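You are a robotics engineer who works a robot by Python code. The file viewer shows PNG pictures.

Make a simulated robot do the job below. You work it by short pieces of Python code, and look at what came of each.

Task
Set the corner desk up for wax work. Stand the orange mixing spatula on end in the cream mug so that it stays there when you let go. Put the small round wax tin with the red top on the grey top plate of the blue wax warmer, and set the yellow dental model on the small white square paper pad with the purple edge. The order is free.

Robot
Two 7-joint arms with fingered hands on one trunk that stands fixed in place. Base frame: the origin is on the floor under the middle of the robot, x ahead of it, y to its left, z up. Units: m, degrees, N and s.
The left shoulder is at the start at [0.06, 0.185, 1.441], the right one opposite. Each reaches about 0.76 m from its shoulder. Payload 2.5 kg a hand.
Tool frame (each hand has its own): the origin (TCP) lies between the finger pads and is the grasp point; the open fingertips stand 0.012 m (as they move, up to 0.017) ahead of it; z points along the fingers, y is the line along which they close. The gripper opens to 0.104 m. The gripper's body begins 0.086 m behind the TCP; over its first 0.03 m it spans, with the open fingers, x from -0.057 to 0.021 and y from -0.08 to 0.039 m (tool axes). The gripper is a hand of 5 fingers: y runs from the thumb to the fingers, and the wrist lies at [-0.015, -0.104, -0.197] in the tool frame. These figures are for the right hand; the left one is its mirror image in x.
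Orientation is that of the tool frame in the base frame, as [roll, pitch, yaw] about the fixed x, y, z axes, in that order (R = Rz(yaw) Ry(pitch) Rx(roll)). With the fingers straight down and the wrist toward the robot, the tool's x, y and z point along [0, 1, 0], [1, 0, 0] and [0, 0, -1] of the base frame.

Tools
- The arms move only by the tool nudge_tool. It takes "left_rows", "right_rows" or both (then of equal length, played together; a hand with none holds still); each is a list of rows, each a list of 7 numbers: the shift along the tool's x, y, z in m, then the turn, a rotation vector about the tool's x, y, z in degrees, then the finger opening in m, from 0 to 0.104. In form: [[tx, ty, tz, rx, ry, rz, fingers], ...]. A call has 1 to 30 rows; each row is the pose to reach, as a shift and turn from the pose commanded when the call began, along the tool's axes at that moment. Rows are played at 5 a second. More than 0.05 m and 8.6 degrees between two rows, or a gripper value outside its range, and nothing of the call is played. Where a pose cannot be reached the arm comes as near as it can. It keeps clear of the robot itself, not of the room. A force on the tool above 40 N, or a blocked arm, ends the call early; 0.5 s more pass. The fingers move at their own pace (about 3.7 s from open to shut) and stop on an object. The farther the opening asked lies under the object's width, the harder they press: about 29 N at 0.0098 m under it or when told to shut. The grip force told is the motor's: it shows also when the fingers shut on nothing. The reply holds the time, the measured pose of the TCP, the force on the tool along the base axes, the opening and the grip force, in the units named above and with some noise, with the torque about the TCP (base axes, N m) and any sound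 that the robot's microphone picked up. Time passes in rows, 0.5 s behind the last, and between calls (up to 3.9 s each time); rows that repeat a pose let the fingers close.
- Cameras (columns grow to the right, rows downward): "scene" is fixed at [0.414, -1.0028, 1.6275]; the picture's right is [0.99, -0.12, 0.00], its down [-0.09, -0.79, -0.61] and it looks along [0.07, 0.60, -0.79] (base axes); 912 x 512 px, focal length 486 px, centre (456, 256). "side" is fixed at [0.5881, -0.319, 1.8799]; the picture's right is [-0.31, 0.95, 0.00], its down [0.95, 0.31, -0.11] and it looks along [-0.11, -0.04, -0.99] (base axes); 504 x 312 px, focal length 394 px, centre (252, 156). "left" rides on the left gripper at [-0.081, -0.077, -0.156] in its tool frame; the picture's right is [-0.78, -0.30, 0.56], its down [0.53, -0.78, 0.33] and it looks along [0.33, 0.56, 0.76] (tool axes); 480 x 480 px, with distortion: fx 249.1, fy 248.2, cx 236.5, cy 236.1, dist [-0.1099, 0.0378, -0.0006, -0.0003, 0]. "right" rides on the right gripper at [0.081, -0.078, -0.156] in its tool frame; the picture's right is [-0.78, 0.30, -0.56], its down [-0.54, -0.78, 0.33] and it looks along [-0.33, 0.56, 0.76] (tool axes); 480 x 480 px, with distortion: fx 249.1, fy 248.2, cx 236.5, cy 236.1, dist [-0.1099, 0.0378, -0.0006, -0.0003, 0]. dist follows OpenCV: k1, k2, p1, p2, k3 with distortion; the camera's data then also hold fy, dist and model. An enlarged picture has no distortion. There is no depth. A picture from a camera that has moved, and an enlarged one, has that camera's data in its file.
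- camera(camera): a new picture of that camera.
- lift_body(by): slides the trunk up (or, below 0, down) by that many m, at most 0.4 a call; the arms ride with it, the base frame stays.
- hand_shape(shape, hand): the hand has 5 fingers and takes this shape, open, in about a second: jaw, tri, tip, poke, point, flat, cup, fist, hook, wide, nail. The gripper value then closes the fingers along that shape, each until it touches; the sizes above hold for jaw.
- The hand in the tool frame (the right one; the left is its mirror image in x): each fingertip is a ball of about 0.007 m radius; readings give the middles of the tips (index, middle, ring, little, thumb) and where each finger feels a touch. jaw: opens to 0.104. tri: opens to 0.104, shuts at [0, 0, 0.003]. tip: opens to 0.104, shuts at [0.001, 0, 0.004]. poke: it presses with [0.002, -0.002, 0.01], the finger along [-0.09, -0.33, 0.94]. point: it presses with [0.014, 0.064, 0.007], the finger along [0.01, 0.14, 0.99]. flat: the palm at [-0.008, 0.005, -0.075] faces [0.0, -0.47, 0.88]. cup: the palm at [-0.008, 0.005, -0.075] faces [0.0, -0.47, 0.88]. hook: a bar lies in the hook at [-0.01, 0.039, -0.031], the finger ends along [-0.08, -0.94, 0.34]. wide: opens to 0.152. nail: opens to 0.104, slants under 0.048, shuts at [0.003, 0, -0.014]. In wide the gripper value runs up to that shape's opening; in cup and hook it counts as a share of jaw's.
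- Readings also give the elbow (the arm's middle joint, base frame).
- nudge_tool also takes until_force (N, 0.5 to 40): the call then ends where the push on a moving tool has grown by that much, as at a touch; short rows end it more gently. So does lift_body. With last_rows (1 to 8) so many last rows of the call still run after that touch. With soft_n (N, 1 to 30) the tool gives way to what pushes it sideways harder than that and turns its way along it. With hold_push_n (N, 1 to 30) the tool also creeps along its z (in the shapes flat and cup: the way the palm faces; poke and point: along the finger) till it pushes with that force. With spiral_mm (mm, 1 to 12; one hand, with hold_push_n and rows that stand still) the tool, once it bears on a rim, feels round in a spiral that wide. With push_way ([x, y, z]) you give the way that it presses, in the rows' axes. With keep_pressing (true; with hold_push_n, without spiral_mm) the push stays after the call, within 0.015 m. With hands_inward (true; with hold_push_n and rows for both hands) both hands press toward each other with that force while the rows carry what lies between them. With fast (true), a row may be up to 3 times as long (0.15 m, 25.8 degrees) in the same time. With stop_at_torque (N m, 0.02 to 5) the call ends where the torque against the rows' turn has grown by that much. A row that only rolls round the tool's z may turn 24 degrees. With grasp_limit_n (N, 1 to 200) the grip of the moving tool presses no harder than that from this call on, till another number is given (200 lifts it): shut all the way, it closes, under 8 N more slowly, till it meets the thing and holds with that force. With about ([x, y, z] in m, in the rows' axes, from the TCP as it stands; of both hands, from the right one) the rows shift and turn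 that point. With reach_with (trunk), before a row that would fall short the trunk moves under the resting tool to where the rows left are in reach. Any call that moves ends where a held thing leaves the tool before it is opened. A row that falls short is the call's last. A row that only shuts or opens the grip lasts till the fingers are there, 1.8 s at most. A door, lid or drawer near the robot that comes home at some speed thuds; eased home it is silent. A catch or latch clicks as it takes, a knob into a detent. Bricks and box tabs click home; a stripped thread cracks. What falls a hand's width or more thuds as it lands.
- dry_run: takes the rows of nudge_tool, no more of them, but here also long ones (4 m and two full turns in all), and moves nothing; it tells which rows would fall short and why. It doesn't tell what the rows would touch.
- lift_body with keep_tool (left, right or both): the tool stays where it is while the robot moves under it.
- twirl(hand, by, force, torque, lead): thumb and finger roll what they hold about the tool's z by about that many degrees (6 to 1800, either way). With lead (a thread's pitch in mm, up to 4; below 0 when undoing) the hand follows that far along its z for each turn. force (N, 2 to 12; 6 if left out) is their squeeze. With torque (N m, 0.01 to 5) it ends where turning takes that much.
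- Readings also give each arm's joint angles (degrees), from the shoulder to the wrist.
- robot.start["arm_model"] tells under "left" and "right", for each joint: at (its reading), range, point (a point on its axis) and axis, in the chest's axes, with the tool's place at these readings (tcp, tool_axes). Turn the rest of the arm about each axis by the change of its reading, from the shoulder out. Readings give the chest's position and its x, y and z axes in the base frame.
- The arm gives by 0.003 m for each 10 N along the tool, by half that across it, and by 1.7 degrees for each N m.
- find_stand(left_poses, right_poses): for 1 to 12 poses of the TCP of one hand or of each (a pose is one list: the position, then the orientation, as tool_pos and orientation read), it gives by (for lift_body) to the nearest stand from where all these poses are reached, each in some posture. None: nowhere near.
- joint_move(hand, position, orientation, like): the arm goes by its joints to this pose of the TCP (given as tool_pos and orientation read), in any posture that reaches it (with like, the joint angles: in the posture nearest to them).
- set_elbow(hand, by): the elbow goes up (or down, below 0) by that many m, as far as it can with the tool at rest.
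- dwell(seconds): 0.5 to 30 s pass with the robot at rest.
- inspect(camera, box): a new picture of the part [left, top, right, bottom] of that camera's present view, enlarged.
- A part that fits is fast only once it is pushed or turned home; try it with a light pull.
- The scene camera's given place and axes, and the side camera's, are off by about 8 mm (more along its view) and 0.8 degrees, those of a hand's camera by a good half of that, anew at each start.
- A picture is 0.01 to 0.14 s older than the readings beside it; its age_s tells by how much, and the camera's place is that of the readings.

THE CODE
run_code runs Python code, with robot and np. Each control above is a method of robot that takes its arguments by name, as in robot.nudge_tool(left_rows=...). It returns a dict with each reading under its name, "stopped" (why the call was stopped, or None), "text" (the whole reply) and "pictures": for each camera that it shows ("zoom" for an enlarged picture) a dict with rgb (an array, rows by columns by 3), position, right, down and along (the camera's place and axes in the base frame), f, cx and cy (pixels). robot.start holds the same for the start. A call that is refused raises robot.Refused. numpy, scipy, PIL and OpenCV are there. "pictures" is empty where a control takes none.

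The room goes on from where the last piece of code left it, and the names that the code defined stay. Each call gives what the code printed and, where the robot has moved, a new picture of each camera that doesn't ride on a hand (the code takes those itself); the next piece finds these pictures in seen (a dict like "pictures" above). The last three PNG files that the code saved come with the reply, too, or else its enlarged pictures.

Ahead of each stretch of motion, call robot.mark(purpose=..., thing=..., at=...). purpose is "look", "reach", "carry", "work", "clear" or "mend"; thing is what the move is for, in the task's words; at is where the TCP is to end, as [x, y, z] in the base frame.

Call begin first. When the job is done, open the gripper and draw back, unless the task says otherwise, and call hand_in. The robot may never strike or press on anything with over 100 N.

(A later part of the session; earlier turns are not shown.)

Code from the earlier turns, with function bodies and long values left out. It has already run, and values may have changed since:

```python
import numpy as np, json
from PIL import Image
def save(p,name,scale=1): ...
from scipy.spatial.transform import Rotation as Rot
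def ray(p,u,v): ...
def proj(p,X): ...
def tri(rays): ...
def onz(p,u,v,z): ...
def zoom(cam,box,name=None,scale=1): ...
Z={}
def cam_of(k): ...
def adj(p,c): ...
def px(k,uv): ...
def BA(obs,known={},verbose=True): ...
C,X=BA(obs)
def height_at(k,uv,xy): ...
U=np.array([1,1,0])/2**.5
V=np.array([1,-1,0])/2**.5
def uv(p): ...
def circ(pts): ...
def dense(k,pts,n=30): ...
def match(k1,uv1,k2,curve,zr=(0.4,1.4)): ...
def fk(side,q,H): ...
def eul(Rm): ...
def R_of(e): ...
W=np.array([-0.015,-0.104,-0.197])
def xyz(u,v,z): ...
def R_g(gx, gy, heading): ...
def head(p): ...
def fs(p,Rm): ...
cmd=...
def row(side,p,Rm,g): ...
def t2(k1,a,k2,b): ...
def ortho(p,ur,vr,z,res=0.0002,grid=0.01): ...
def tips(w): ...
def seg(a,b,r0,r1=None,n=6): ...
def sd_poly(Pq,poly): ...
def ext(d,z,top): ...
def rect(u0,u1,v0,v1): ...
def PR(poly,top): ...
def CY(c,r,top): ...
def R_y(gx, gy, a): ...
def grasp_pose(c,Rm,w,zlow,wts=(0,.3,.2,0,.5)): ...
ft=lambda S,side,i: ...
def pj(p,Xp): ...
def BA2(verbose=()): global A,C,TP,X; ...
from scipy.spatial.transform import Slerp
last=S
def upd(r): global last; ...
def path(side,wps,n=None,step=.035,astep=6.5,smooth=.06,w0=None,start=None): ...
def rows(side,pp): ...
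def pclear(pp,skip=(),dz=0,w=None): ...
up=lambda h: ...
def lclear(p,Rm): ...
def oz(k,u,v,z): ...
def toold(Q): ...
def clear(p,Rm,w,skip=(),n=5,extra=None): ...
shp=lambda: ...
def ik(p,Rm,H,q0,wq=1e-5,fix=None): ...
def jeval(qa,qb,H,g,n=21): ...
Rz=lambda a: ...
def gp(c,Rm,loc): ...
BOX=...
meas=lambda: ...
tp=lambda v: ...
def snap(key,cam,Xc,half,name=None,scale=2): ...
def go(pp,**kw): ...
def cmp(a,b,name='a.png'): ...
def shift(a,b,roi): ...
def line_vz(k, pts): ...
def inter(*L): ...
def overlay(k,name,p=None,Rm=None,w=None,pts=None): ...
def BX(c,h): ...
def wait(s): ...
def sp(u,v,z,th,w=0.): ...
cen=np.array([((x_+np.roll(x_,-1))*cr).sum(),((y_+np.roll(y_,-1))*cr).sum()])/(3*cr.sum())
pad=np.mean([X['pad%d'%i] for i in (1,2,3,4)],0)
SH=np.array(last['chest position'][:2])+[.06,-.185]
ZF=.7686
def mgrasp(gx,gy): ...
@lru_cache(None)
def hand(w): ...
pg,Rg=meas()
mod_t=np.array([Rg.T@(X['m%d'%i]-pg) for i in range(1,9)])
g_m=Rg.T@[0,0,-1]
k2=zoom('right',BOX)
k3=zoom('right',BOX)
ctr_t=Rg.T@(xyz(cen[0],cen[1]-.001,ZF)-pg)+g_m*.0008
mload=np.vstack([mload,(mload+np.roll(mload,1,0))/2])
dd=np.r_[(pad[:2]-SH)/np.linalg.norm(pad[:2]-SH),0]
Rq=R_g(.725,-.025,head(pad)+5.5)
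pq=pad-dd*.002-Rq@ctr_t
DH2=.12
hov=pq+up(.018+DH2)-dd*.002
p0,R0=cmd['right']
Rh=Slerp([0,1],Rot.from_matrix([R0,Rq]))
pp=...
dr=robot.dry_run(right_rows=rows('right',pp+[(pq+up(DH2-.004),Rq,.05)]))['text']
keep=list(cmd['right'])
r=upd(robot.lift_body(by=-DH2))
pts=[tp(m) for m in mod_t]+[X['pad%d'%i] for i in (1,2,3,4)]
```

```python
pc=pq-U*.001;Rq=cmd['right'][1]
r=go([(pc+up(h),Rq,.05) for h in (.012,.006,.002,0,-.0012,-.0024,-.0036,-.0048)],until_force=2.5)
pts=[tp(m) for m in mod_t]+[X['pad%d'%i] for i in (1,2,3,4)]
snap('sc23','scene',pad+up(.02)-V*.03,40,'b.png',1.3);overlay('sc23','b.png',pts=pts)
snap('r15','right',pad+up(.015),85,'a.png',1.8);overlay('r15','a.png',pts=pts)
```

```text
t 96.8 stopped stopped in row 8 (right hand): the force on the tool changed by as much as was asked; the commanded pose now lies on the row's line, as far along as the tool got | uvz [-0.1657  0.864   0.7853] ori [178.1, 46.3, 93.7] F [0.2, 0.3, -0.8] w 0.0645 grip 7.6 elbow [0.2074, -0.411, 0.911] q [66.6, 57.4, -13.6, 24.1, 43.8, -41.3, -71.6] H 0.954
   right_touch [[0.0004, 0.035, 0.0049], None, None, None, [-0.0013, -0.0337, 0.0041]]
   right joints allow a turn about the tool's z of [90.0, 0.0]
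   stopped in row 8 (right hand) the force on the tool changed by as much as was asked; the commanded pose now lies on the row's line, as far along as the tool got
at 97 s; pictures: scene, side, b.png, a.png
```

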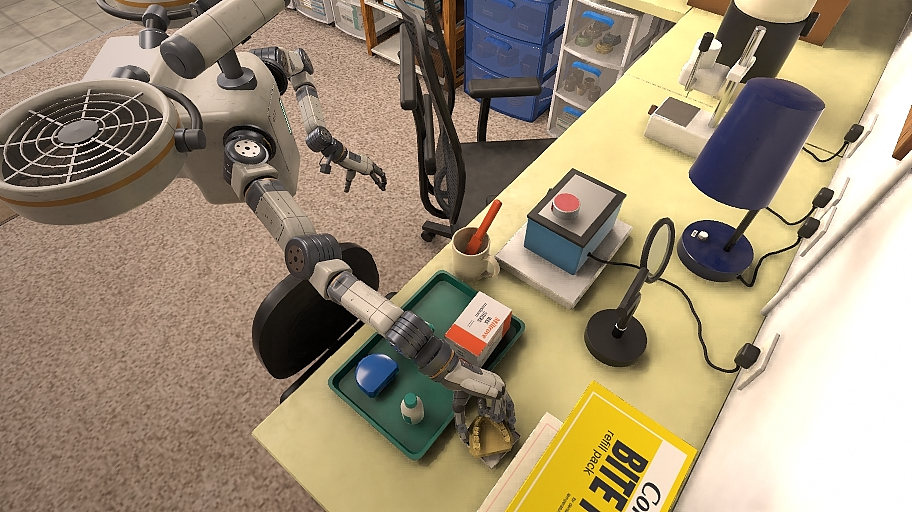

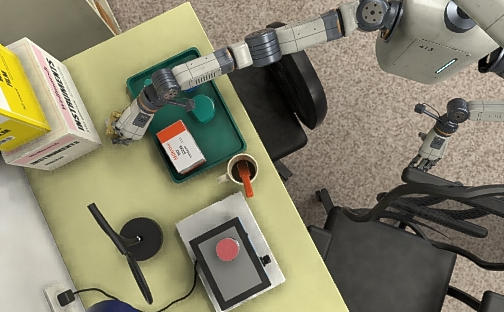

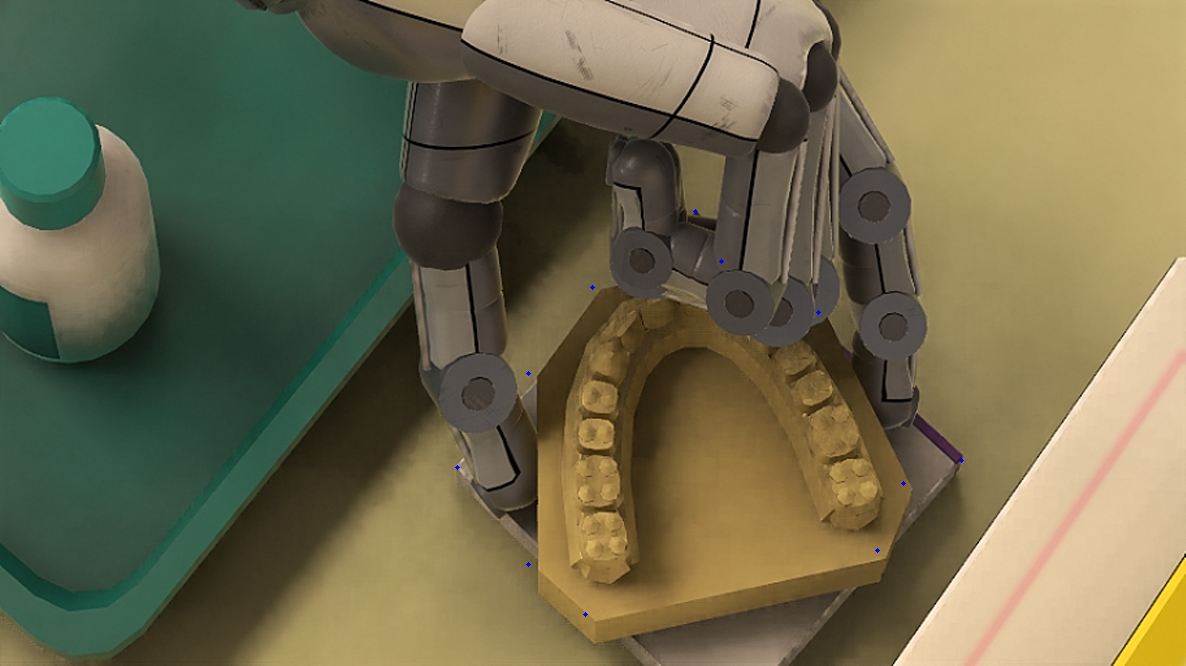

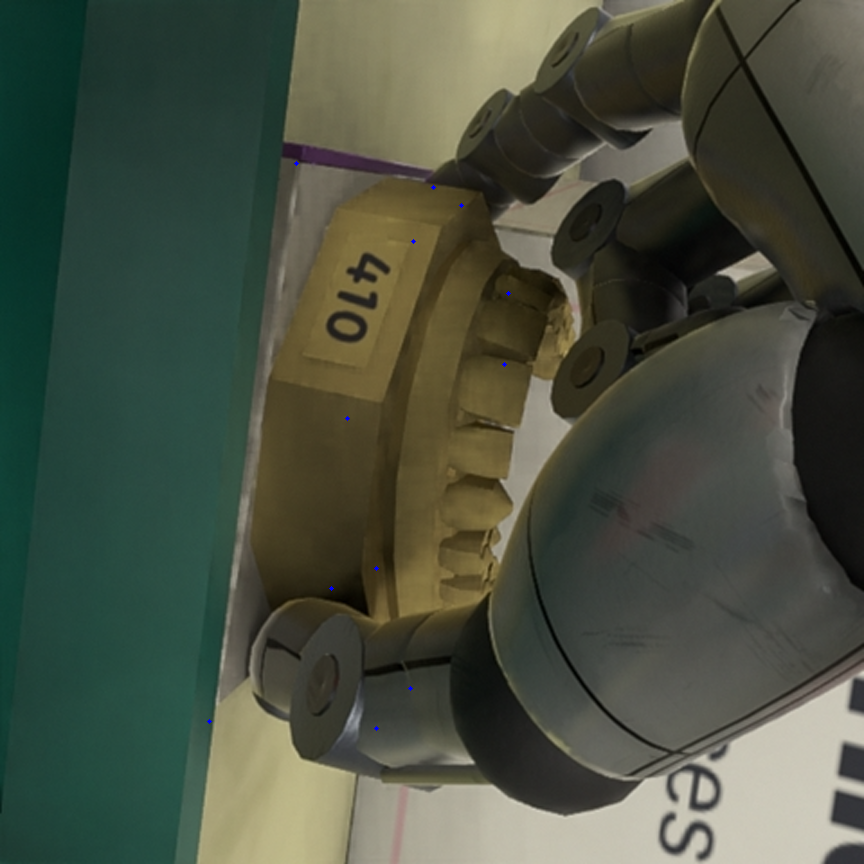

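```python
p0,R0=cmd['right'];pend=p0+up(.15)-dd*.2
robot.mark(purpose='clear',thing='yellow dental model',at=[float(a) for a in pend])
r=go([(p0,R0,.076),(p0+up(.002),R0,.079)])
print(r['right_fingertips'])
if r['right_gripper_force']<1 and r['right_width']>.072:
    pp=path('right',[(p0+up(.04)-dd*.004,R0,.082),(p0+up(.11)-dd*.05,R0,.1),(pend,R0,.104)],n=14,w0=.079,smooth=.04)
    print(pclear(pp,skip=('model','arch','desk','pad')))
    dr=robot.dry_run(right_rows=rows('right',pp))['text'];print(dr)
    q=np.array(last['right_joint angles'])
    for i,(p,Rm,_) in enumerate(pp):
        q,e=ik(p,Rm,.954,q)
        if i%3==1: print(i,q.round(),uv(fk('right',q,.954)[2][3]),uv(p+Rm@W))
snap('sc23','scene',pad+up(.02)-V*.03,40,'b.png',1.3);
```

```text
t 98.3 stopped None | uvz [-0.1652  0.8654  0.7874] ori [178.1, 46.3, 93.7] F [0.2, -0.3, 0.0] w 0.0801 grip 0.0 elbow [0.2045, -0.4078, 0.9138] q [67.7, 57.3, -13.8, 23.0, 43.8, -41.2, -72.5] H 0.954
   right joints allow a turn about the tool's z of [90.0, 0.0]
   err uvz [0.0005 0.0013 0.0001]
[[0.0005, 0.0458, 0.0032], [-0.009, -0.003, -0.0474], [-0.0258, -0.0062, -0.057], [-0.0369, -0.0077, -0.0625], [-0.0004, -0.0483, 0.0032]]
[(15.5, 'rim', 't1', 0), (23.0, 'box', 'cam', 0), (27.4, 'trayfloor', 't2', 0), (28.1, 'teal', 'cam', 0), (38.0, 'cap', 'cuff', 0), (42.2, 'instr', 'i2', 1)]
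every row is in reach
right fingertips at the last pose, as now bent (base frame): [[0.417, -0.57, 0.934], [0.364, -0.543, 0.975], [0.361, -0.548, 0.993], [0.359, -0.552, 1.006], [0.323, -0.577, 0.932]]
1 [ 66.  59. -14.  28.  43. -45. -69.] [-0.1515  0.4334  0.9139] [-0.163   0.6919  0.9494]
4 [ 59.  66. -12.  50.  43. -58. -56.] [-0.1863  0.4222  0.9126] [-0.1596  0.662   1.0124]
7 [ 35.  77.   3.  76.  49. -68. -40.] [-0.2397  0.3947  0.9173] [-0.1526  0.6013  1.0513]
10 [ 17.  69.  33.  98.  41. -88. -39.] [-0.2397  0.3835  0.8753] [-0.1441  0.527   1.0712]
13 [ 15.  67.  38. 107.  41. -95. -37.] [-0.2389  0.3807  0.8669] [-0.1405  0.4951  1.0798]
at 98 s; pictures: scene, side, b.png
```

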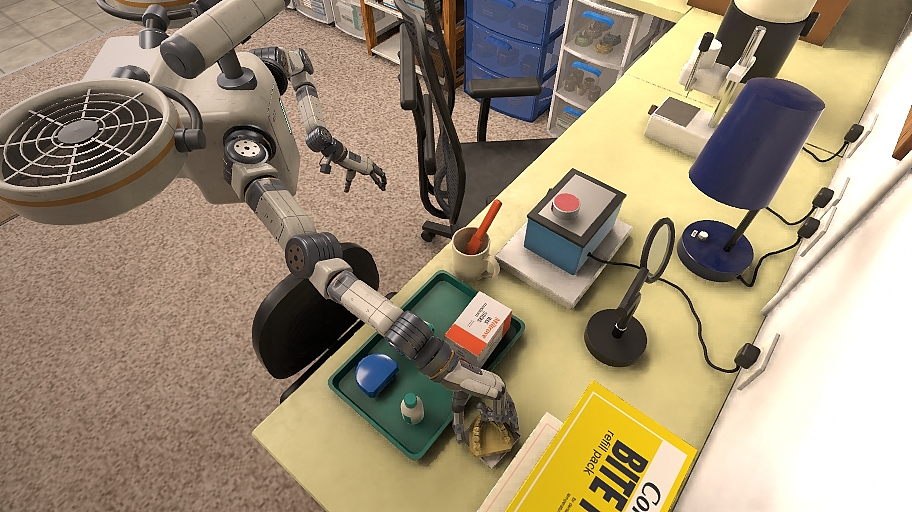

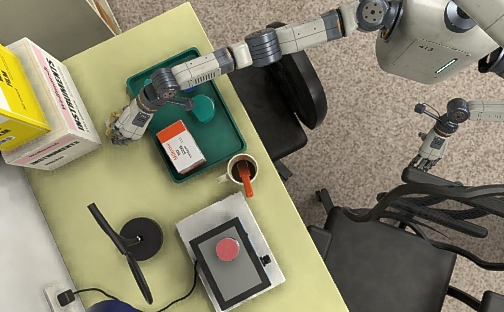

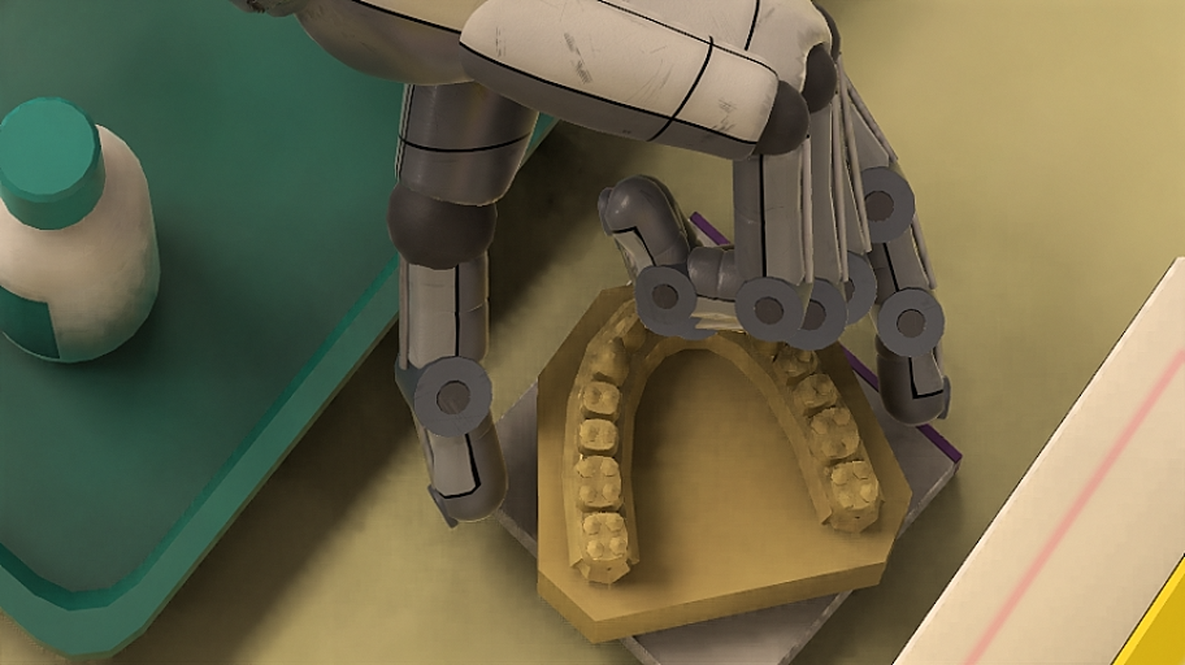

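```python
pend=p0+up(.17)-dd*.14
pp=path('right',[(p0+up(.04)-dd*.004,R0,.082),(p0+up(.11)-dd*.05,R0,.1),(pend,R0,.104)],n=12,w0=.079,smooth=.04)
assert robot.dry_run(right_rows=rows('right',pp))['text'].startswith('every')
robot.mark(purpose='clear',thing='yellow dental model',at=[float(a) for a in pend])
r=go(pp)
o=[]
for k,b in (('sc1',[320,250,550,480]),('sc2',[430,150,650,320])):
    a=zoom('scene',b)['rgb'].astype(int);o.append(np.hstack([a,np.clip(np.abs(a-Z[k]['rgb'].astype(int))*3,0,255)]))
Image.fromarray(np.vstack(o).astype(np.uint8)).save('a.png')
snap('sd24','side',xyz(.21,.69,.88),55,'b.png',2.2)
snap('sc24','scene',pad+up(.01),34,'c.png',1.2);
```

```text
t 101.2 stopped None | uvz [-0.147  0.723  0.955] ori [178.1, 46.3, 93.7] F [0.6, -0.5, -0.8] w 0.1039 grip 0.1 elbow [0.097, -0.4545, 0.93] q [29.3, 80.8, 13.2, 87.0, 50.1, -79.7, -35.7] H 0.9554
   right joints allow a turn about the tool's z of [180.0, -70.0]
   err uvz [ 0.0027 -0.0019 -0.0003]
at 101 s; pictures: scene, side, a.png, b.png, c.png
```

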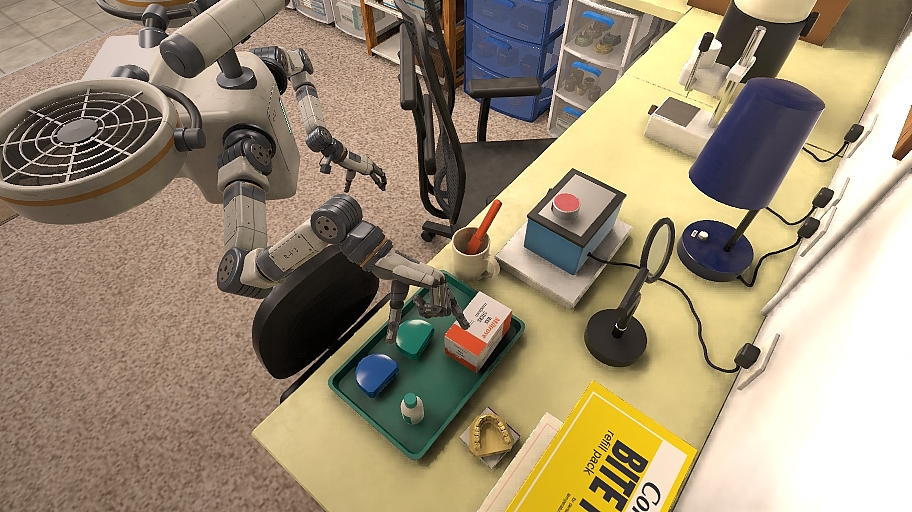

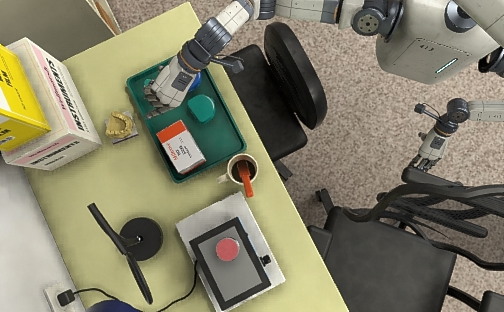

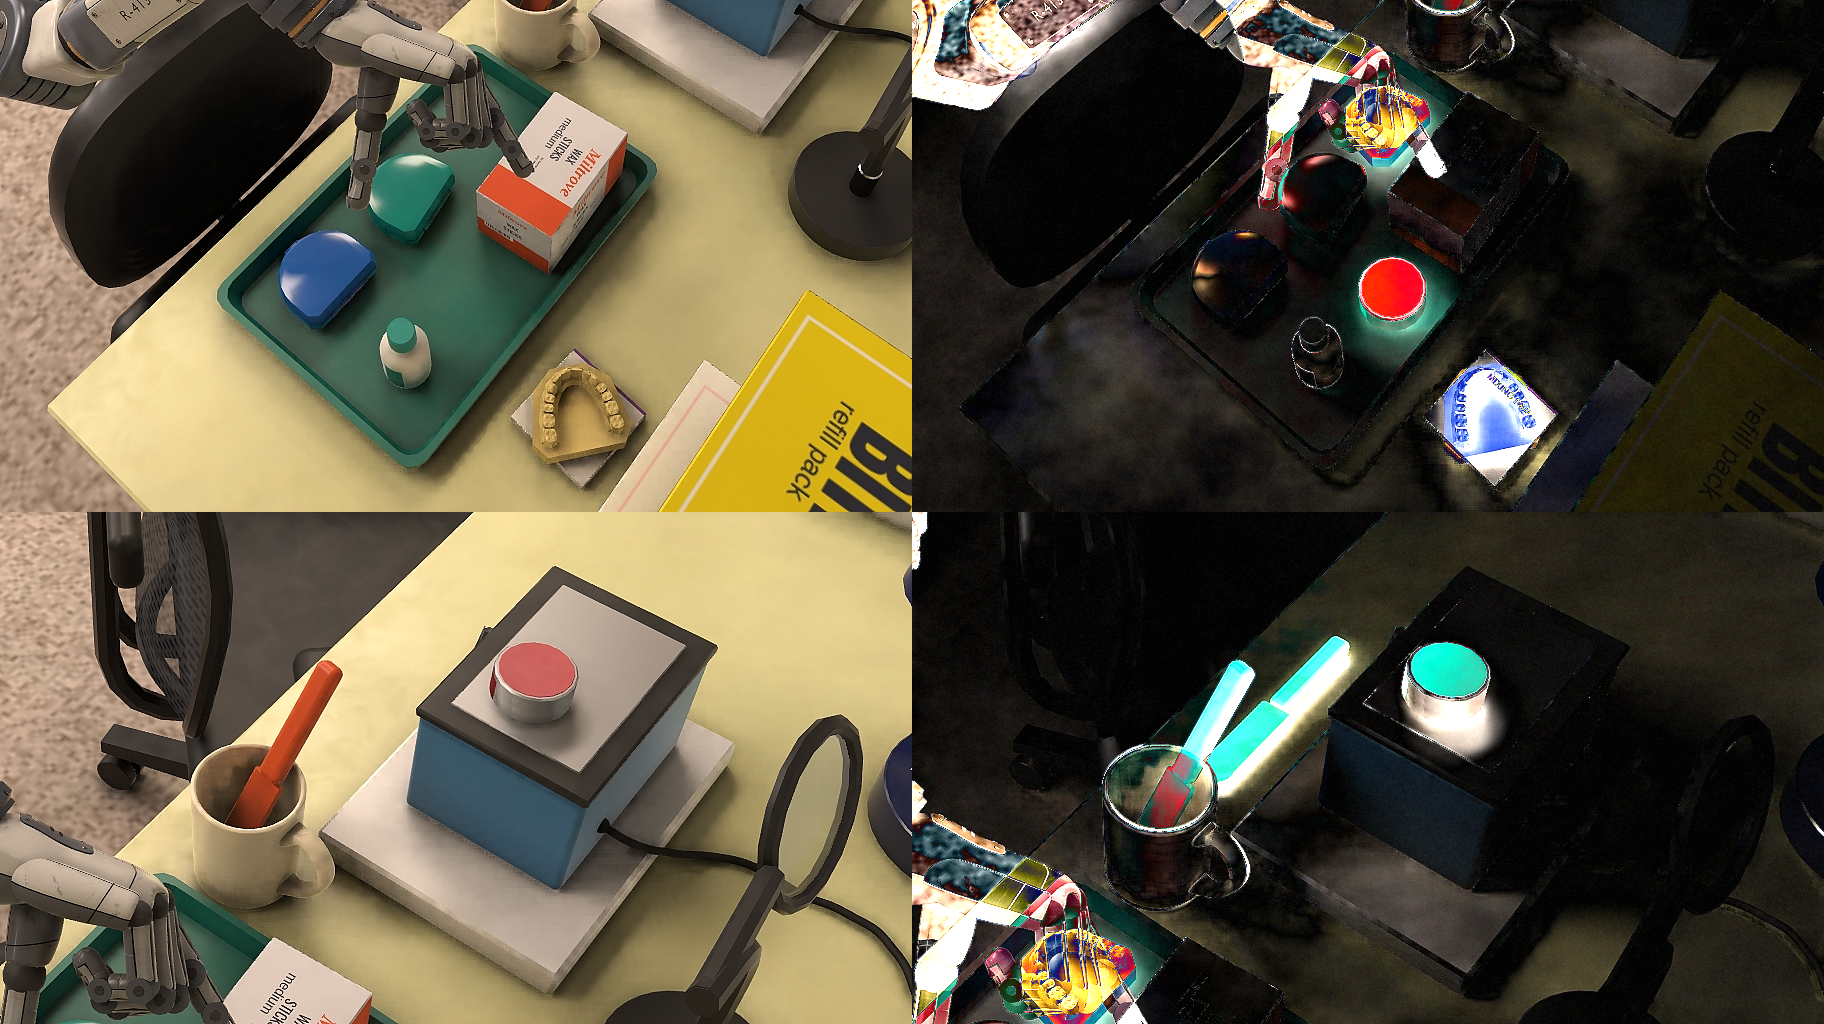

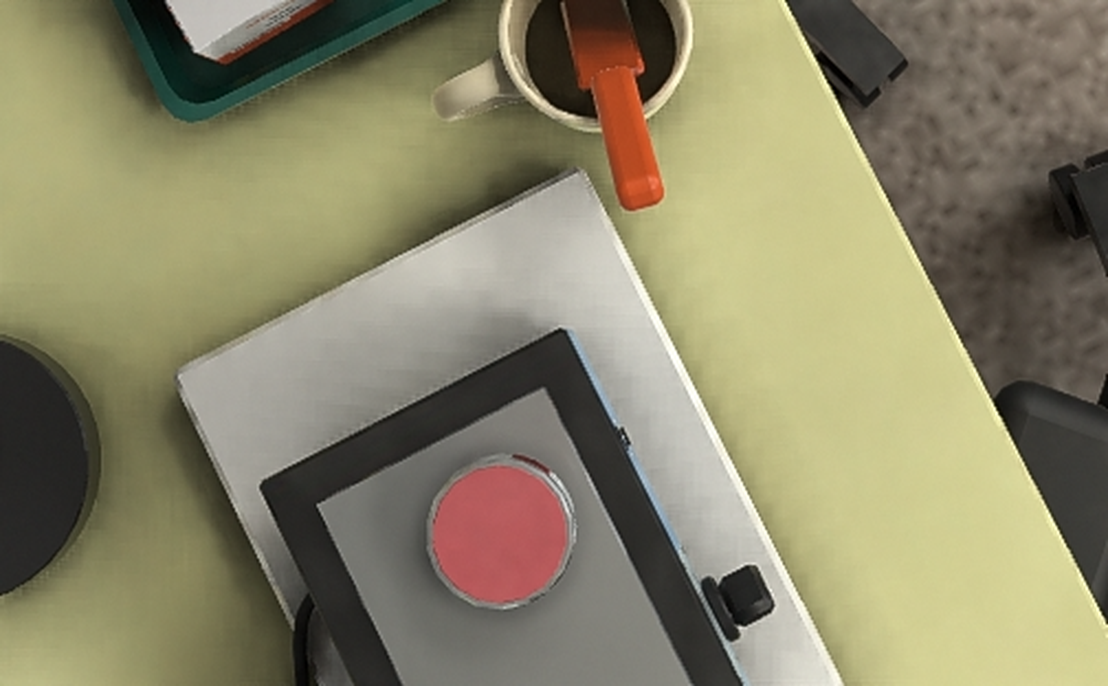

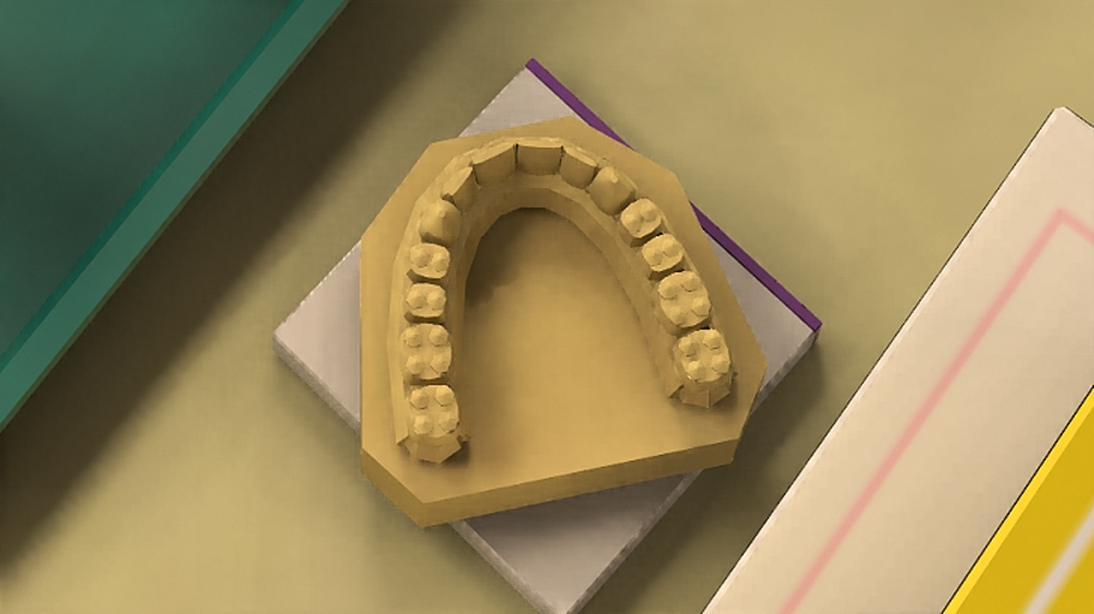

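Request:
hand_in()

```text
Handed in.
```

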